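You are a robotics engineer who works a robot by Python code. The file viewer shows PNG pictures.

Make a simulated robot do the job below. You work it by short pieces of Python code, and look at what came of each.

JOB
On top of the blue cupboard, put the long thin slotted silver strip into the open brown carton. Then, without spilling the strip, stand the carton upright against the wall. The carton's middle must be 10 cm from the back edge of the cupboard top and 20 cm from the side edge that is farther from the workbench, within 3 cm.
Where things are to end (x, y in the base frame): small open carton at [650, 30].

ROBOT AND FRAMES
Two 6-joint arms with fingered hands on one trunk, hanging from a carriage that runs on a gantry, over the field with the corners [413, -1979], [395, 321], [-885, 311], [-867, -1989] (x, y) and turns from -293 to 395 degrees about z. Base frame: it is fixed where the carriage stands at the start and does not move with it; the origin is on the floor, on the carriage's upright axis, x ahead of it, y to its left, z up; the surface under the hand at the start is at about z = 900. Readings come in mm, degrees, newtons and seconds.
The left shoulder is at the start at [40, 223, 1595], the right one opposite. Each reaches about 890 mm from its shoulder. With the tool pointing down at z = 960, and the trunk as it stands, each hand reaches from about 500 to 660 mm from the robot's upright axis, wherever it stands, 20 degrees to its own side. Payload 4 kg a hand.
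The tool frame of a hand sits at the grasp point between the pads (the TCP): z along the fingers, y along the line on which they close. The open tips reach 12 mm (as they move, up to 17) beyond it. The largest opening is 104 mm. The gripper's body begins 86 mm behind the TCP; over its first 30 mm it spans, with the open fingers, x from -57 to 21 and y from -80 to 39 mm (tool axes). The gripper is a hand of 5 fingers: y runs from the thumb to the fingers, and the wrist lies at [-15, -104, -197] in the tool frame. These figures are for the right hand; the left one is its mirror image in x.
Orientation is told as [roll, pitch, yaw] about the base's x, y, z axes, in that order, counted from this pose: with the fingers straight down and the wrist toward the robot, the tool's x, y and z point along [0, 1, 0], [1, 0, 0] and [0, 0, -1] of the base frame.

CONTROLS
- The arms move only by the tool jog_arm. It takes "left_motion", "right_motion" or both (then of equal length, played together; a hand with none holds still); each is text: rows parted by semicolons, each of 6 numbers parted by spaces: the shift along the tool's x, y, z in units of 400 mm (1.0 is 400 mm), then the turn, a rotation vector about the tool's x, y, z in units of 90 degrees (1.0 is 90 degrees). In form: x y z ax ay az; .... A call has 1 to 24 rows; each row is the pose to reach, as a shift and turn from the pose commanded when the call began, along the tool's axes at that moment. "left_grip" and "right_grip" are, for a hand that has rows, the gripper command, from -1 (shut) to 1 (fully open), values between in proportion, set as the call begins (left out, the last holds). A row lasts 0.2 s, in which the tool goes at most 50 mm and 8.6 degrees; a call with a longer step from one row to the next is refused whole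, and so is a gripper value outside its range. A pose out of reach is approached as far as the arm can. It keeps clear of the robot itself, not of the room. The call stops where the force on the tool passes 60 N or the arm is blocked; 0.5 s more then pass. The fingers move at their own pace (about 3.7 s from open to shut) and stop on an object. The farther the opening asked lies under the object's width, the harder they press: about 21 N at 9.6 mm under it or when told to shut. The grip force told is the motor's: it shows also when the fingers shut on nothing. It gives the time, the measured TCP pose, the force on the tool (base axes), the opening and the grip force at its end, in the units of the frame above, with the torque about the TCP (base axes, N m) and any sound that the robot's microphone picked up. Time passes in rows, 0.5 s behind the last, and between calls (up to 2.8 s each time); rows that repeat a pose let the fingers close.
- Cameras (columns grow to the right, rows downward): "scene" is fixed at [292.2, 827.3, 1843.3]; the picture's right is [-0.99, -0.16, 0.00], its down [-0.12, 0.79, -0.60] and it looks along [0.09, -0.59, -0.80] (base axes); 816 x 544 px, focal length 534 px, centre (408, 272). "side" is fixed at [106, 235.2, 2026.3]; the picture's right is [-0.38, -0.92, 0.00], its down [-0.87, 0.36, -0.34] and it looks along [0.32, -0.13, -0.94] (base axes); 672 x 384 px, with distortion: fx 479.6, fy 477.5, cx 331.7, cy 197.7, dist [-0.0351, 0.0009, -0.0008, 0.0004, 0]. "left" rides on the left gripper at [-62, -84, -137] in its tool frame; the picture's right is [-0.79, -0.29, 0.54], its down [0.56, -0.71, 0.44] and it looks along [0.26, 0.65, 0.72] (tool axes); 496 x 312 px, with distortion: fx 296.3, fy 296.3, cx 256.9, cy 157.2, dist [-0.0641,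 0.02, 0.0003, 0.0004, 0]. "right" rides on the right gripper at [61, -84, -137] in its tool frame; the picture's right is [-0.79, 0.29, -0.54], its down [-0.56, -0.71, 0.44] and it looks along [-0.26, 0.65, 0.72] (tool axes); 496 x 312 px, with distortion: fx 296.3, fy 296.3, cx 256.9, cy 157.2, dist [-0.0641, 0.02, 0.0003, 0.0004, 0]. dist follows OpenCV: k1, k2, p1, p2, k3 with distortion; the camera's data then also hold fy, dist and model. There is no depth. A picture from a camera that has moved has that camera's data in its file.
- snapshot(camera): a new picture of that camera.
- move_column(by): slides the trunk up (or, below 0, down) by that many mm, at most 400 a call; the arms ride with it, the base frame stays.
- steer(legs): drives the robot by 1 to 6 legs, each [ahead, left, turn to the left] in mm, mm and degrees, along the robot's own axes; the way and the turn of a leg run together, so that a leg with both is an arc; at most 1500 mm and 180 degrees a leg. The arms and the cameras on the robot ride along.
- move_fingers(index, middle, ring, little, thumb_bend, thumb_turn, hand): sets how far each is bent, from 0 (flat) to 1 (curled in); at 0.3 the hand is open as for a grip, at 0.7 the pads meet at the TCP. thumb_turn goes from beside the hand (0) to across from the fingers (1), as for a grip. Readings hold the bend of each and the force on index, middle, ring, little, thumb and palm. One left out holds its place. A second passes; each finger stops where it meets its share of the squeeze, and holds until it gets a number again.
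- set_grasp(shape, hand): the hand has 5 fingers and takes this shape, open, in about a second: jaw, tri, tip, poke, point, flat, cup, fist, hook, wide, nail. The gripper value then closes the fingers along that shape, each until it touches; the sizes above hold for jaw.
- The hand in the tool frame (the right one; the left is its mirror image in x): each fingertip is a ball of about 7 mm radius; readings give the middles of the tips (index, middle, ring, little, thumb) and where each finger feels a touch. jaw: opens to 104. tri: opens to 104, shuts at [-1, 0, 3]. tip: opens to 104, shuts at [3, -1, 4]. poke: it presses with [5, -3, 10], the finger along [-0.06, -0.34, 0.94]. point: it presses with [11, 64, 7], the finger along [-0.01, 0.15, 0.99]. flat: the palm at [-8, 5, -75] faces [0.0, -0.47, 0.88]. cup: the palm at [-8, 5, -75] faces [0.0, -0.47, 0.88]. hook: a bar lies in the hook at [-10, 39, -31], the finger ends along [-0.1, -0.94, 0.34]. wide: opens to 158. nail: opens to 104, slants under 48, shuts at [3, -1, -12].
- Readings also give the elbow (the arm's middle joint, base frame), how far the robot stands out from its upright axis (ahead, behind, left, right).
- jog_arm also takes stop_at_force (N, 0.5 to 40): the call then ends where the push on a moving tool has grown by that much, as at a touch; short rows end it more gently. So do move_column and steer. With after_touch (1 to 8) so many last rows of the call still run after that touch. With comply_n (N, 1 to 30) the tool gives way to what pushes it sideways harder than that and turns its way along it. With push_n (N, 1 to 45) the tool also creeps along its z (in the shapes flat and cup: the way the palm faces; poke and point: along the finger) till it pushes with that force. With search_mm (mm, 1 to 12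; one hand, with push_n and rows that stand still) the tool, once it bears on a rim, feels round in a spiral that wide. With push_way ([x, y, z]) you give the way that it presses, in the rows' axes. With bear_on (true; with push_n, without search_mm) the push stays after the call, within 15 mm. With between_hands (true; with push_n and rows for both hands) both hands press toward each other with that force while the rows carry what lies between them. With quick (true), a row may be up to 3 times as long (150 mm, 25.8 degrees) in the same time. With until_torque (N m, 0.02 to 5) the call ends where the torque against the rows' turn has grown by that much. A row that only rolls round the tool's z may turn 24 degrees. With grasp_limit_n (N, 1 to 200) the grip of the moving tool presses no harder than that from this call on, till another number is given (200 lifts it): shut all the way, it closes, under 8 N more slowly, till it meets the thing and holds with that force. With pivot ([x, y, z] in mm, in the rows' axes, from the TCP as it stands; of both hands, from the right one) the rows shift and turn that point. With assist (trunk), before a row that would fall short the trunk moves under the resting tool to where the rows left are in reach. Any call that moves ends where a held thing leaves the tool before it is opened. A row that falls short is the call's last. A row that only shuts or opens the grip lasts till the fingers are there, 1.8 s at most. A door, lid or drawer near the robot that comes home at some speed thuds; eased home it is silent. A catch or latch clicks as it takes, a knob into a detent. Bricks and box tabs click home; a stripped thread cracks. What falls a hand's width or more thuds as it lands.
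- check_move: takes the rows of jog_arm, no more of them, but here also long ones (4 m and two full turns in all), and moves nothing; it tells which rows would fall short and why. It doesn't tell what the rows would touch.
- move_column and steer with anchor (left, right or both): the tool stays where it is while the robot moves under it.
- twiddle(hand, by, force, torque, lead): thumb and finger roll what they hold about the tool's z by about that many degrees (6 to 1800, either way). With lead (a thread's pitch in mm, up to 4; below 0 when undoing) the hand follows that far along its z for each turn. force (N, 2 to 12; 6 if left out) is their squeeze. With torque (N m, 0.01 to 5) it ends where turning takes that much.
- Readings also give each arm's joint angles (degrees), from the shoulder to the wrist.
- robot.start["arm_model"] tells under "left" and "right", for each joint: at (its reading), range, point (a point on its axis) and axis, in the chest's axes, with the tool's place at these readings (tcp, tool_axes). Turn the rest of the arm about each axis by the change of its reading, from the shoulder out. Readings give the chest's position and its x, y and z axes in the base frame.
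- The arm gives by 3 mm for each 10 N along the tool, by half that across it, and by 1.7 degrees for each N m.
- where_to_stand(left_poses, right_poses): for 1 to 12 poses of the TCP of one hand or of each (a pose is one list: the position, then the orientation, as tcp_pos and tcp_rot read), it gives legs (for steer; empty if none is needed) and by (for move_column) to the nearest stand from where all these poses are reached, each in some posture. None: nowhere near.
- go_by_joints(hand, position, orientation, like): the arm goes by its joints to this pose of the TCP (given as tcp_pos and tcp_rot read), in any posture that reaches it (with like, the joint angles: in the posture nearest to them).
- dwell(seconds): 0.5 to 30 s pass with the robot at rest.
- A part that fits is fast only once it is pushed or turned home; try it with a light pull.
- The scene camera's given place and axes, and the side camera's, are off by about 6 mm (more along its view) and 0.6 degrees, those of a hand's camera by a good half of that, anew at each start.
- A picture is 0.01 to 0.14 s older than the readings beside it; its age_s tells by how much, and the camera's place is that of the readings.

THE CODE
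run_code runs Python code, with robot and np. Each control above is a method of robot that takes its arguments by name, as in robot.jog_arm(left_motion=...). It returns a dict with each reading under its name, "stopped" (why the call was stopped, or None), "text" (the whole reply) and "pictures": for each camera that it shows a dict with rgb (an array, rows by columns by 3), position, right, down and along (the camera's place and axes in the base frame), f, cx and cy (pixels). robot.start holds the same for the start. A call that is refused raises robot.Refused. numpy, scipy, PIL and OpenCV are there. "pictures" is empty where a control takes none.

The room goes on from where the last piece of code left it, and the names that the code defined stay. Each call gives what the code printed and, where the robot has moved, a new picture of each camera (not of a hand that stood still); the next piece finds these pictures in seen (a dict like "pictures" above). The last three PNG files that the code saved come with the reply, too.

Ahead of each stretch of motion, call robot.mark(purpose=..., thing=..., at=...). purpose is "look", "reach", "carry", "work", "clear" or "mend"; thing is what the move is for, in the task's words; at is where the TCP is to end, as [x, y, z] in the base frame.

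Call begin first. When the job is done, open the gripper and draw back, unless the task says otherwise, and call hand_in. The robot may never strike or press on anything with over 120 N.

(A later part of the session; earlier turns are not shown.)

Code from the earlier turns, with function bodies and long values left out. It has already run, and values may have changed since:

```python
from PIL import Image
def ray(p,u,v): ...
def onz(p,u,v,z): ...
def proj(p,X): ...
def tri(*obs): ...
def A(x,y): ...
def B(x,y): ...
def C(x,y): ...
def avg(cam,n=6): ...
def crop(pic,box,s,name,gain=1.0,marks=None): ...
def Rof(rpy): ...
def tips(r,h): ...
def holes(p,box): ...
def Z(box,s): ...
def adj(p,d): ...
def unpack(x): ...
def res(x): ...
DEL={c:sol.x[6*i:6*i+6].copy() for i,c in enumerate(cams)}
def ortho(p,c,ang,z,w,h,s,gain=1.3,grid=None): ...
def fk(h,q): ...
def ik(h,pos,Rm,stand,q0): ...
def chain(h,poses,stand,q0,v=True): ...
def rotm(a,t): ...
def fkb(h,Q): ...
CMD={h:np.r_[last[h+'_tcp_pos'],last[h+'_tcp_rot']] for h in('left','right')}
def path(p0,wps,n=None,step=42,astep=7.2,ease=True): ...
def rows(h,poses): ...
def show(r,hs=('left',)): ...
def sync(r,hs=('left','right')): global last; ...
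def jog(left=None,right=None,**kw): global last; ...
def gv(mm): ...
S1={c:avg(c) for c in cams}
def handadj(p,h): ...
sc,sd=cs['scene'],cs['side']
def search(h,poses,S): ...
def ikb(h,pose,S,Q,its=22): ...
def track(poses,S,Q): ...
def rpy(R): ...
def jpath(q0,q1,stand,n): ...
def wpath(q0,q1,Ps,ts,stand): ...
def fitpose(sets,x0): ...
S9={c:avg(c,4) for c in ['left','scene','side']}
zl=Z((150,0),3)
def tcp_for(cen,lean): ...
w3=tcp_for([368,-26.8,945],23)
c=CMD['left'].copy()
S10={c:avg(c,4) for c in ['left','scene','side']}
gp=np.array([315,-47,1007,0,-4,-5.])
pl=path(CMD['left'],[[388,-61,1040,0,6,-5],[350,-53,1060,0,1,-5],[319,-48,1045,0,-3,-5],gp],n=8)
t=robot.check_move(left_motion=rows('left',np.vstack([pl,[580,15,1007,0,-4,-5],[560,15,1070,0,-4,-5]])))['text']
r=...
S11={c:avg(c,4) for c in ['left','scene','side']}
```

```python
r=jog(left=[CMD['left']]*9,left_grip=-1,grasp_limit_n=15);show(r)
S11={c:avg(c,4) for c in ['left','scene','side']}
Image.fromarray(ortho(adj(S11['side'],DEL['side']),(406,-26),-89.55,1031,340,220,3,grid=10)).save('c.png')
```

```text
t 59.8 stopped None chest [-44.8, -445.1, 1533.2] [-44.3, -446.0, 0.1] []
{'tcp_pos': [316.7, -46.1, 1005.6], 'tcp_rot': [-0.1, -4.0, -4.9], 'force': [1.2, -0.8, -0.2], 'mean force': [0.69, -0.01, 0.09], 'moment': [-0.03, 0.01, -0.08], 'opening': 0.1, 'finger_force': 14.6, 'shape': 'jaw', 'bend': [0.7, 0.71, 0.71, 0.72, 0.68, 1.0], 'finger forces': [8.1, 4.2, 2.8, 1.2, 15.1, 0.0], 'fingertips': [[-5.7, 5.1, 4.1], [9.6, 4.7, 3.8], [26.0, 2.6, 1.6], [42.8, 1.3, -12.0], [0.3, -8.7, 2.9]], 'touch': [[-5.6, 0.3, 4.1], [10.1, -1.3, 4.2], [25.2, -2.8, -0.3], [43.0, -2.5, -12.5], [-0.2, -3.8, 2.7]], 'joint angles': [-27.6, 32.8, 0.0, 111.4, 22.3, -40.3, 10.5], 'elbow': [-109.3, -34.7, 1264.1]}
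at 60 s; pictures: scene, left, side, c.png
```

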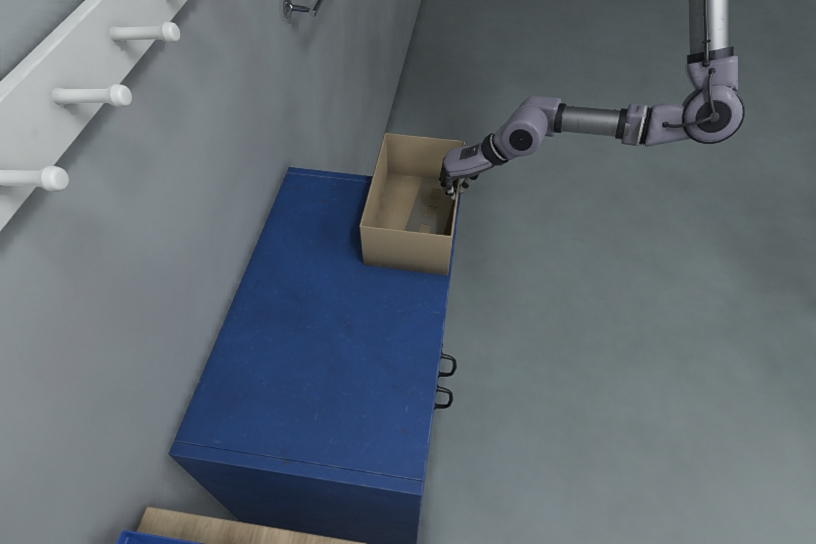

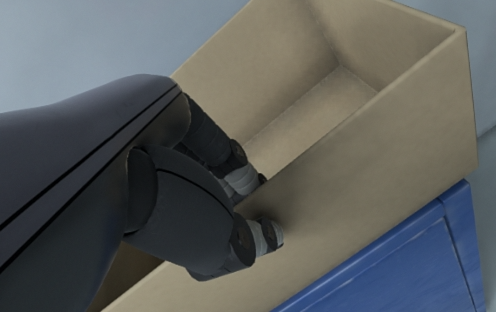

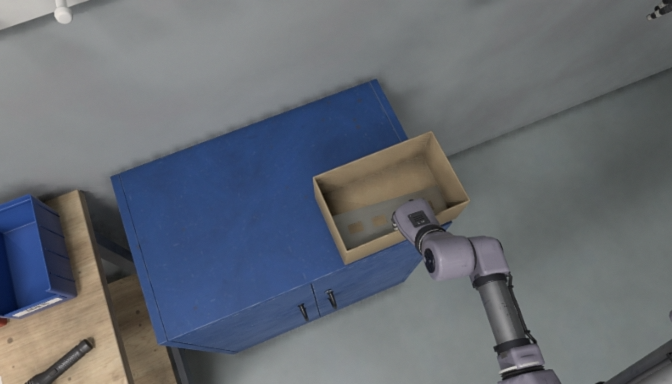

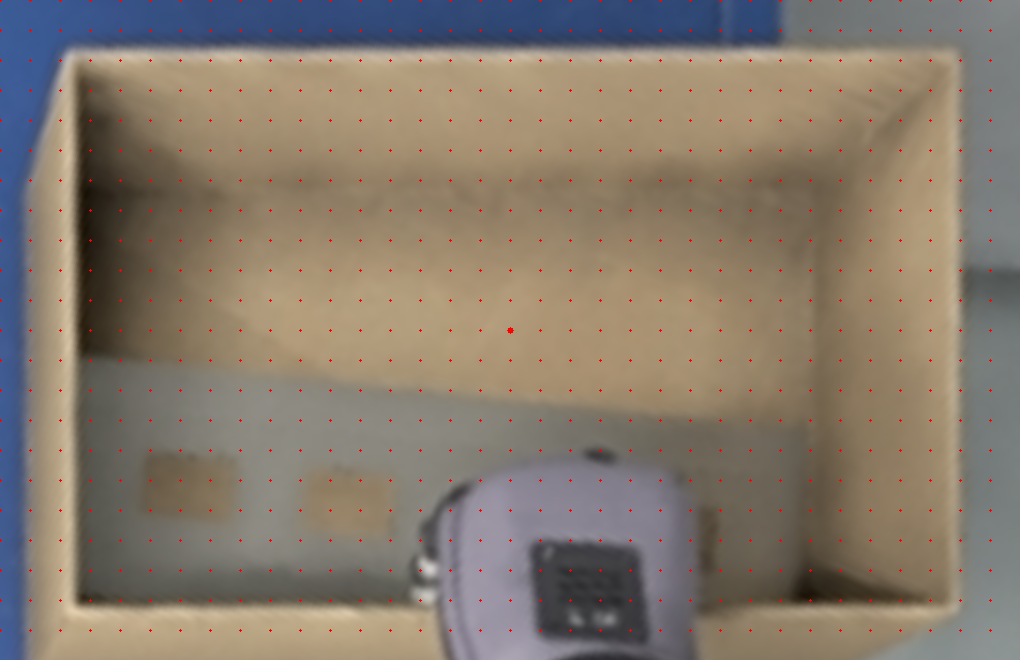

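```python
c=CMD['left'].copy()
robot.mark(purpose='carry',thing='open brown carton',at=[569,15,1007])
r=jog(left=path(c,[c+[241,62,1,0,0,0]],n=16));show(r)
S12={c:avg(c,4) for c in ['left','scene','side']}
Image.fromarray(np.vstack([ortho(adj(S12[k],DEL[k]),(650,35),-89.55,1031,340,240,2.4,grid=10) for k in('side','scene')])).save('c.png')
```

```text
t 63.4 stopped None chest [-44.8, -445.2, 1533.2] [-44.3, -446.0, 0.1] []
{'tcp_pos': [554.4, 14.9, 1009.1], 'tcp_rot': [-0.2, -4.1, -4.7], 'force': [-0.2, 0.7, -1.4], 'moment': [-0.05, -0.03, 0.0], 'opening': 0.1, 'finger_force': 15.3, 'shape': 'jaw', 'bend': [0.7, 0.71, 0.72, 0.72, 0.68, 1.0], 'finger forces': [9.3, 3.3, 1.7, 0.0, 14.4, 0.1], 'fingertips': [[-5.7, 5.1, 4.1], [9.0, 2.7, 4.5], [26.1, 0.5, -0.1], [43.6, 0.7, -11.9], [0.3, -8.7, 2.9]], 'touch': [[-6.8, 1.4, 4.4], [9.3, -2.6, 4.1], [25.5, -3.9, -0.5], None, [0.1, -4.8, 2.5]], 'joint angles': [23.9, 23.0, 0.0, 61.0, 34.9, -47.9, -21.1], 'elbow': [150.0, -87.8, 1258.8]}
at 63 s; pictures: scene, left, side, c.png
```

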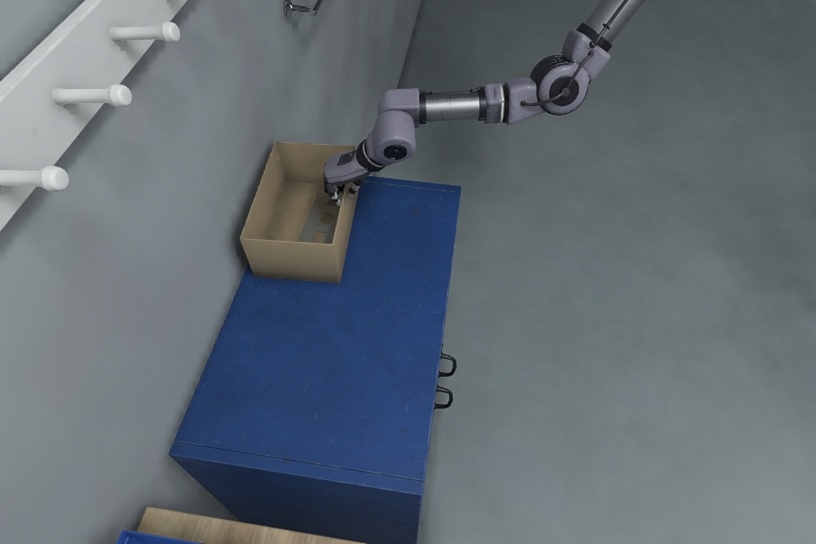

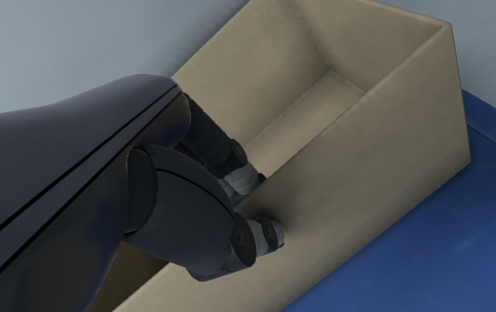

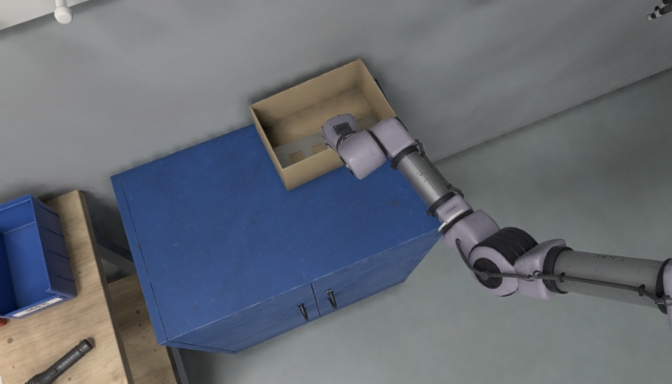

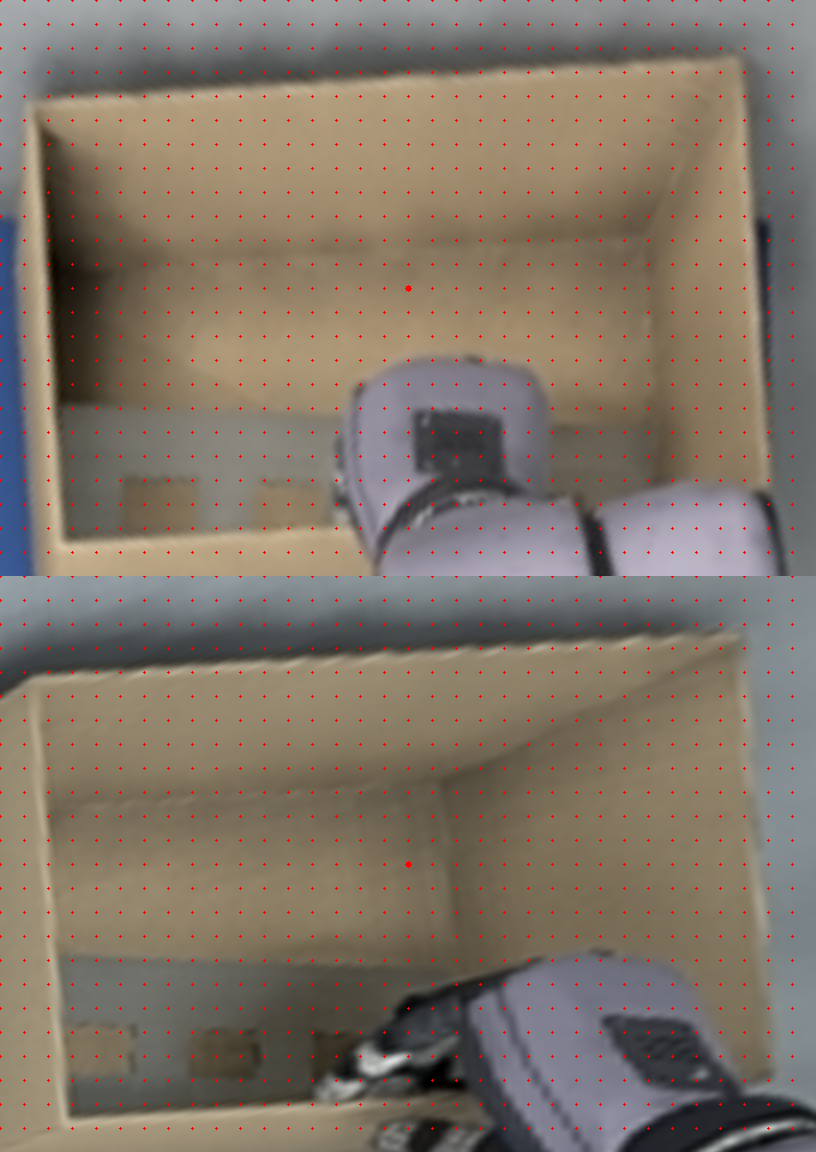

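```python
c=CMD['left'].copy()
pl=[c+d for d in ([3,1,-.7,0,0,-1.3],[6,2,-1.4,0,0,-2.6],[9,2.5,-2,0,0,-3.6],[12,2.5,-2,0,0,-3.7],[15,2.5,-2,0,0,-3.7],[17,2.5,-2,0,0,-3.7],[19,2.5,-2,0,0,-3.7],[21,2.5,-2,0,0,-3.7],[23,2.5,-2,0,0,-3.7],[25,2.5,-2,0,0,-3.7])]
r=jog(left=pl,stop_at_force=4.5);show(r)
S13={c:avg(c,4) for c in ['left','scene','side']}
Image.fromarray(np.vstack([ortho(adj(S13[k],DEL[k]),(650,35),-89.55,1031,340,240,2.4,grid=10) for k in('side','scene')])).save('c.png')
```

```text
t 65.0 stopped stopped in row 6 (left hand): the force on the tool changed by as much as was asked; the commanded pose now lies on the row's line, as far along as the tool got chest [-44.8, -445.0, 1533.2] [-44.3, -446.0, 0.1] []
{'tcp_pos': [567.0, 17.8, 1006.2], 'tcp_rot': [0.0, -4.0, -8.2], 'force': [-0.6, 0.9, -0.3], 'moment': [-0.04, -0.02, 0.03], 'opening': 0.1, 'finger_force': 14.8, 'shape': 'jaw', 'bend': [0.7, 0.71, 0.72, 0.72, 0.68, 1.0], 'finger forces': [10.3, 3.3, 0.9, 0.1, 14.1, 0.0], 'fingertips': [[-5.7, 5.1, 4.1], [9.0, 2.7, 4.5], [25.8, 0.7, -1.0], [43.6, 0.7, -11.9], [-1.9, -9.1, 2.3]], 'touch': [[-7.2, 0.6, 4.6], [8.7, -1.1, 4.9], [25.2, -3.6, -0.7], None, [0.0, -3.7, 2.7]], 'joint angles': [28.2, 23.2, 0.0, 54.7, 39.0, -47.8, -29.1], 'elbow': [171.5, -88.0, 1273.3]}
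at 65 s; pictures: scene, left, side, c.png
```

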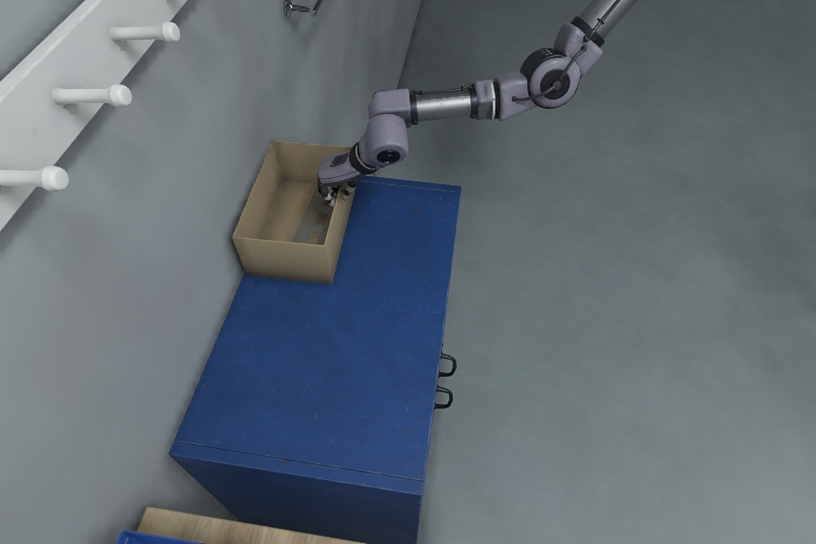

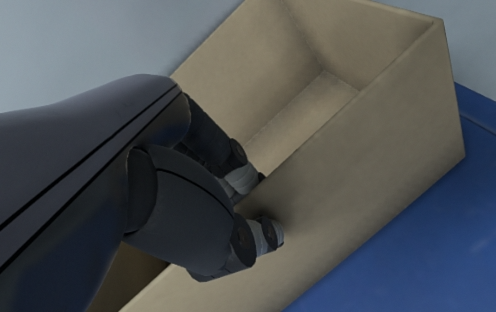

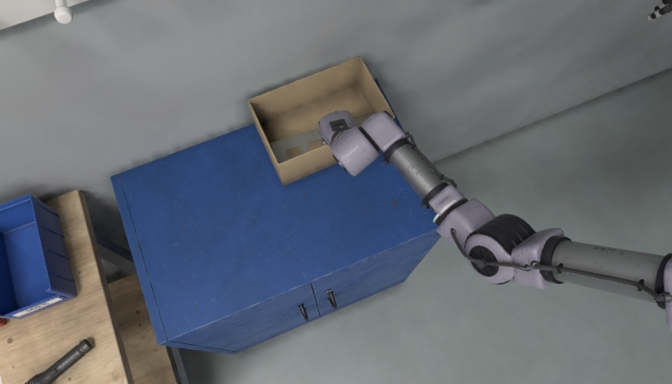

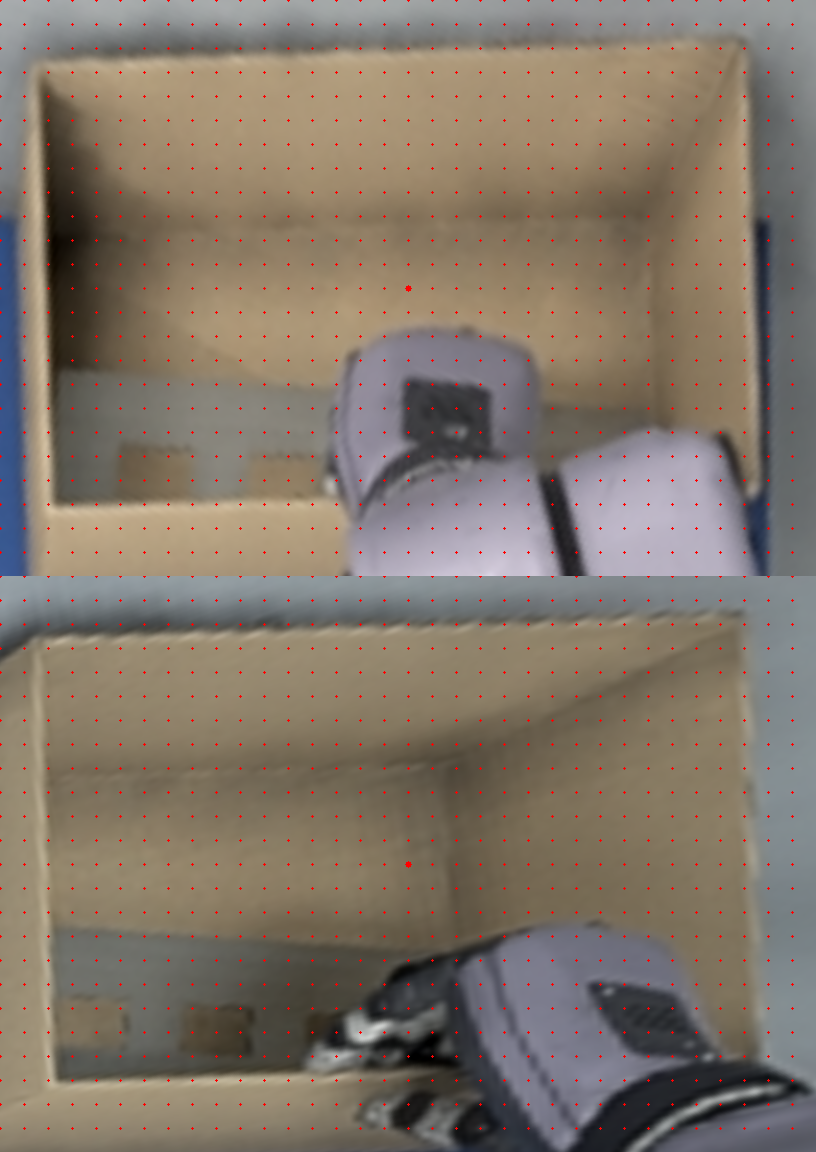

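```python
c=CMD['left'].copy()
pl=[c+d for d in ([1.3,0,0,0,0,-1.0],[2.6,0,0,0,0,-2.0],[3.9,0,0,0,0,-2.8],[5.2,0,0,0,0,-3.2],[6.5,0,0,0,0,-3.2],[7.8,0,0,0,0,-3.2],[9,0,0,0,0,-3.2])]
r=jog(left=pl,stop_at_force=7);show(r)
S13={c:avg(c,4) for c in ['left','scene','side']}
Image.fromarray(np.vstack([ortho(adj(S13[k],DEL[k]),(650,35),-89.55,1031,340,240,2.4,grid=10) for k in('side','scene')])).save('c.png')
```

```text
t 66.6 stopped stopped in row 5 (left hand): the force on the tool changed by as much as was asked; the commanded pose now lies on the row's line, as far along as the tool got chest [-45.0, -445.0, 1533.2] [-44.3, -446.0, 0.1] []
{'tcp_pos': [568.5, 19.5, 1006.5], 'tcp_rot': [0.1, -3.7, -11.1], 'force': [-2.3, 0.4, 1.8], 'moment': [0.01, -0.02, 0.09], 'opening': 0.1, 'finger_force': 15.3, 'shape': 'jaw', 'bend': [0.7, 0.71, 0.72, 0.72, 0.69, 1.0], 'finger forces': [10.6, 2.6, 0.3, 0.1, 15.8, 0.0], 'fingertips': [[-5.7, 5.1, 4.1], [9.0, 2.7, 4.5], [25.8, 0.7, -1.0], [43.6, 0.7, -11.9], [-0.6, -9.3, 2.7]], 'touch': [[-6.5, 1.1, 4.3], [8.3, -2.0, 3.7], [24.2, -5.0, -0.9], None, [0.9, -5.3, 3.1]], 'joint angles': [30.4, 23.5, 0.0, 51.6, 42.0, -48.7, -34.5], 'elbow': [184.8, -86.4, 1275.4]}
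at 67 s; pictures: scene, side, c.png
```

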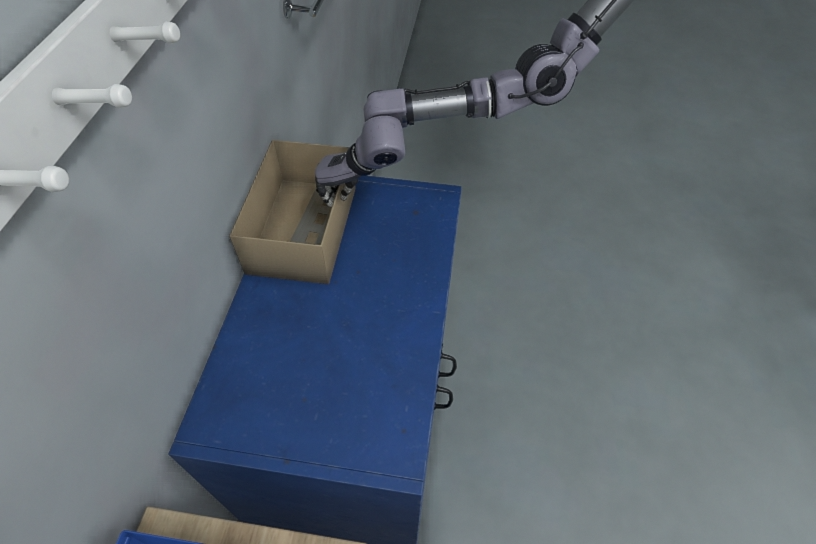

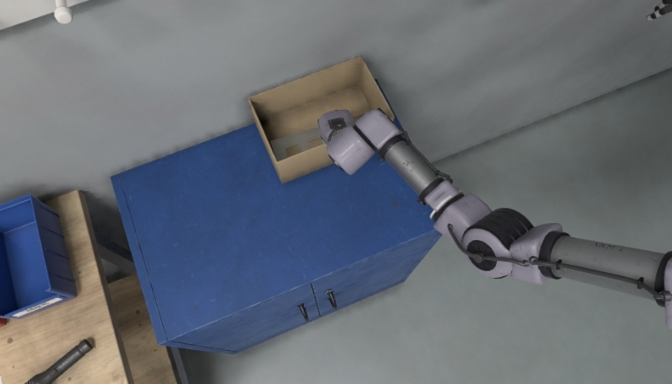

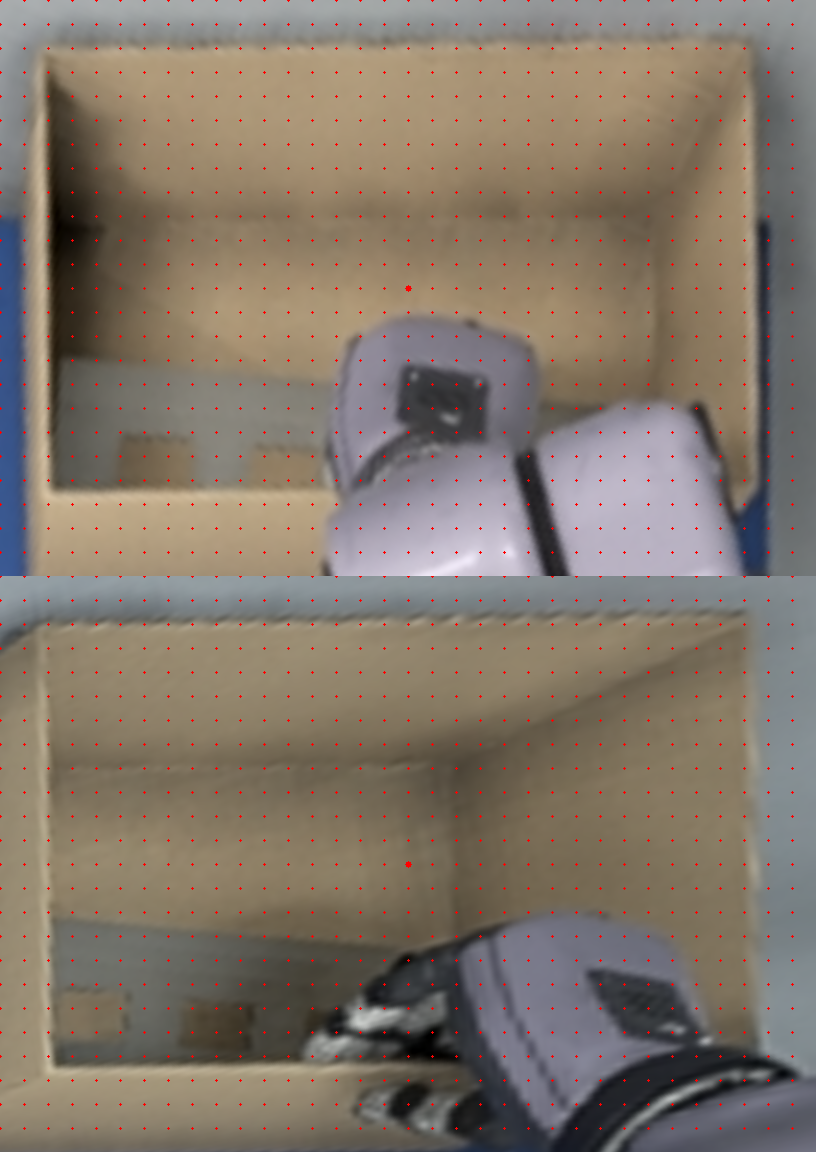

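```python
c=CMD['left'].copy()
end=[430,-40,1150,0,-4,-8]
robot.mark(purpose='clear',thing='open brown carton',at=end[:3])
pl=np.vstack([[c]*4,path(c,[c+[-2,0,55,0,0,0],c+[-45,-15,105,0,0,1],end],n=8)])
t=robot.check_move(left_motion=rows('left',pl))['text'];print(t)
if 'every row' in t:
    r=jog(left=pl,left_grip=1);show(r)
S14={c:avg(c,4) for c in ['left','scene','side']}
Image.fromarray(np.vstack([ortho(adj(S14[k],DEL[k]),(650,35),-89.55,1031,340,240,2.4,grid=10) for k in('side','scene')])).save('c.png')
crop(S14['scene'],(215,120,385,300),5,'b.png',1.5)
```

```text
every row is in reach
left fingertips at the last pose, as now bent (base frame): [[434.0, -46.0, 1145.0], [435.0, -30.0, 1144.0], [435.0, -14.0, 1149.0], [435.0, 3.0, 1160.0], [421.0, -38.0, 1144.0]]
t 72.1 stopped None chest [-44.8, -445.2, 1533.2] [-44.3, -446.0, 0.1] []
{'tcp_pos': [431.3, -39.4, 1148.2], 'tcp_rot': [0.0, -4.7, -8.6], 'force': [0.2, 0.8, 0.1], 'moment': [-0.03, 0.0, 0.01], 'opening': 95.6, 'finger_force': 0.0, 'shape': 'jaw', 'bend': [0.31, 0.3, 0.3, 0.3, 0.35, 0.98], 'finger forces': [0.1, 0.0, 0.0, 0.0, 0.0, 0.0], 'fingertips': [[-10.7, 57.9, 3.0], [10.5, 59.2, 3.9], [30.2, 59.0, 1.3], [55.0, 54.4, -17.9], [-0.5, -59.6, 1.3]], 'joint angles': [-5.9, 42.1, 0.0, 116.5, 36.3, -62.6, 10.3], 'elbow': [-0.7, 10.6, 1280.7]}
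at 73 s; pictures: scene, left, side, c.png, b.png
```

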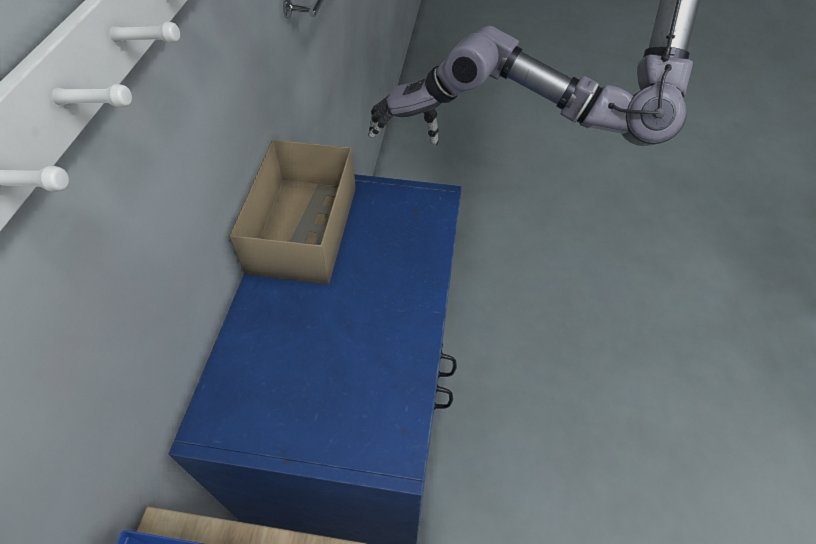

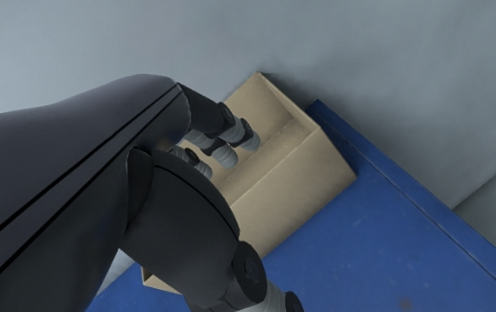

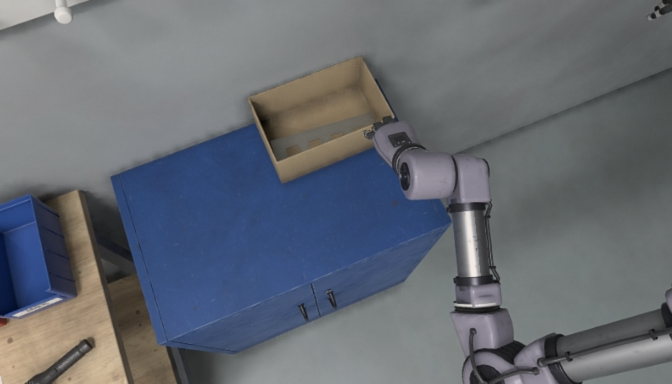

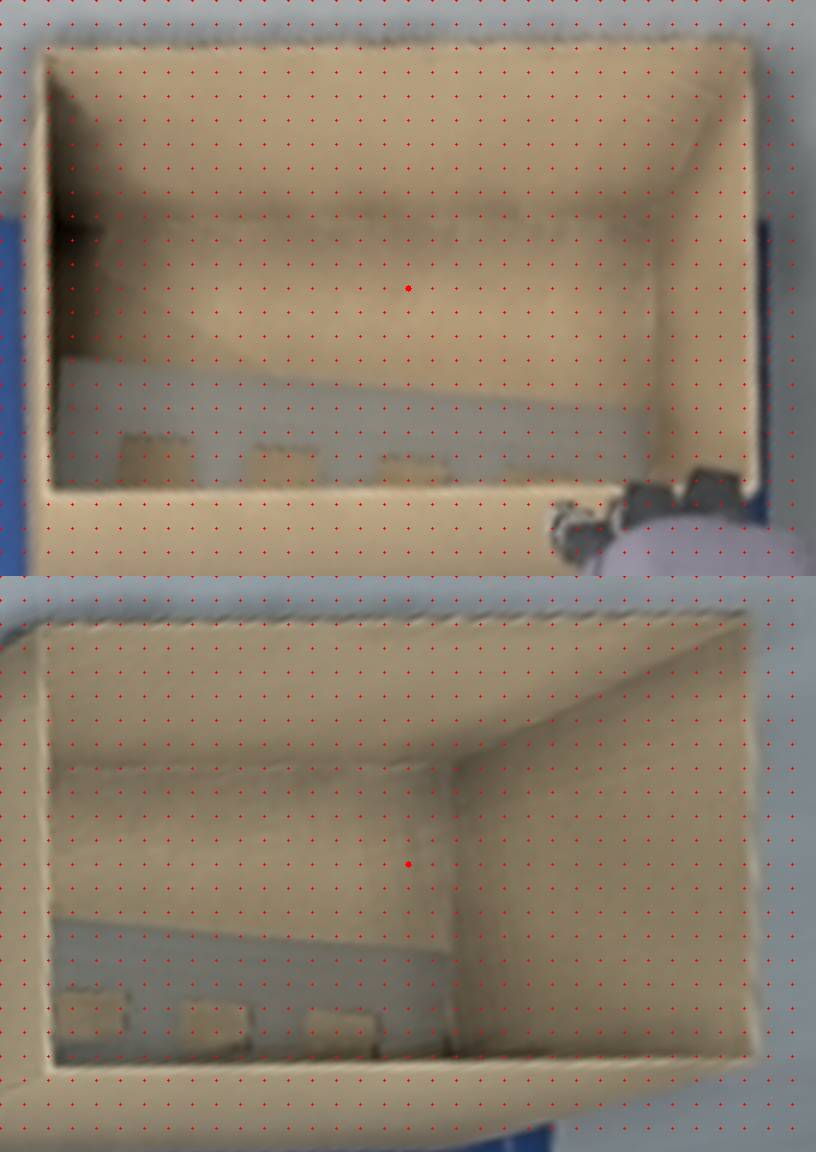

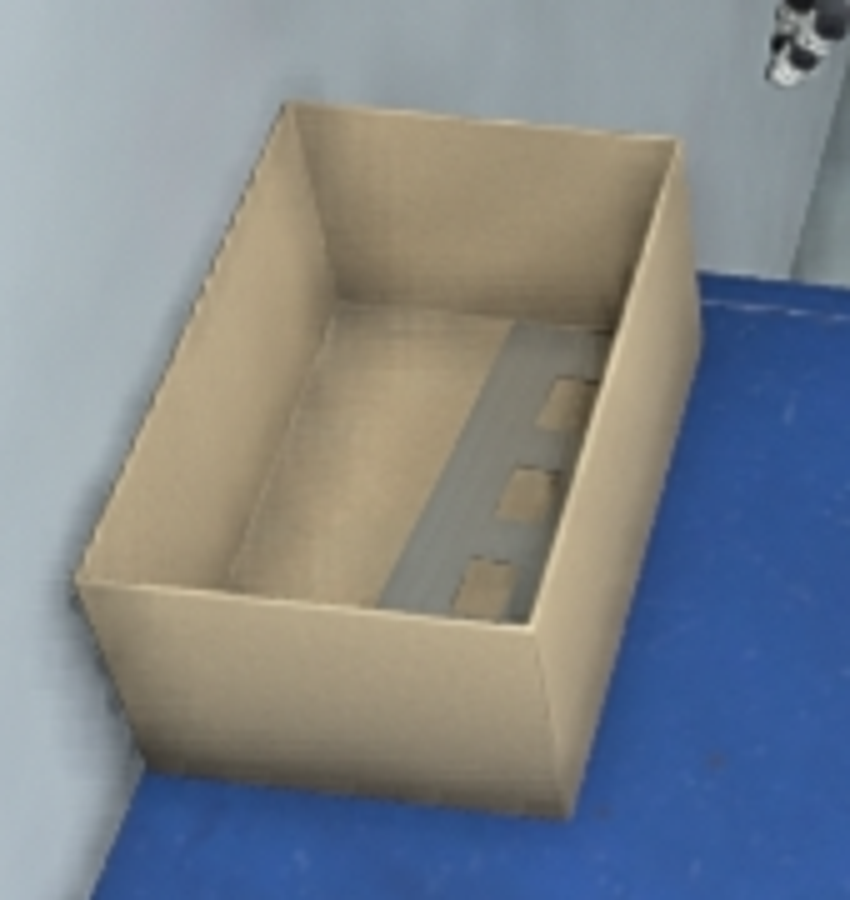

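Request:
hand_in()

```text
Handed in.
```

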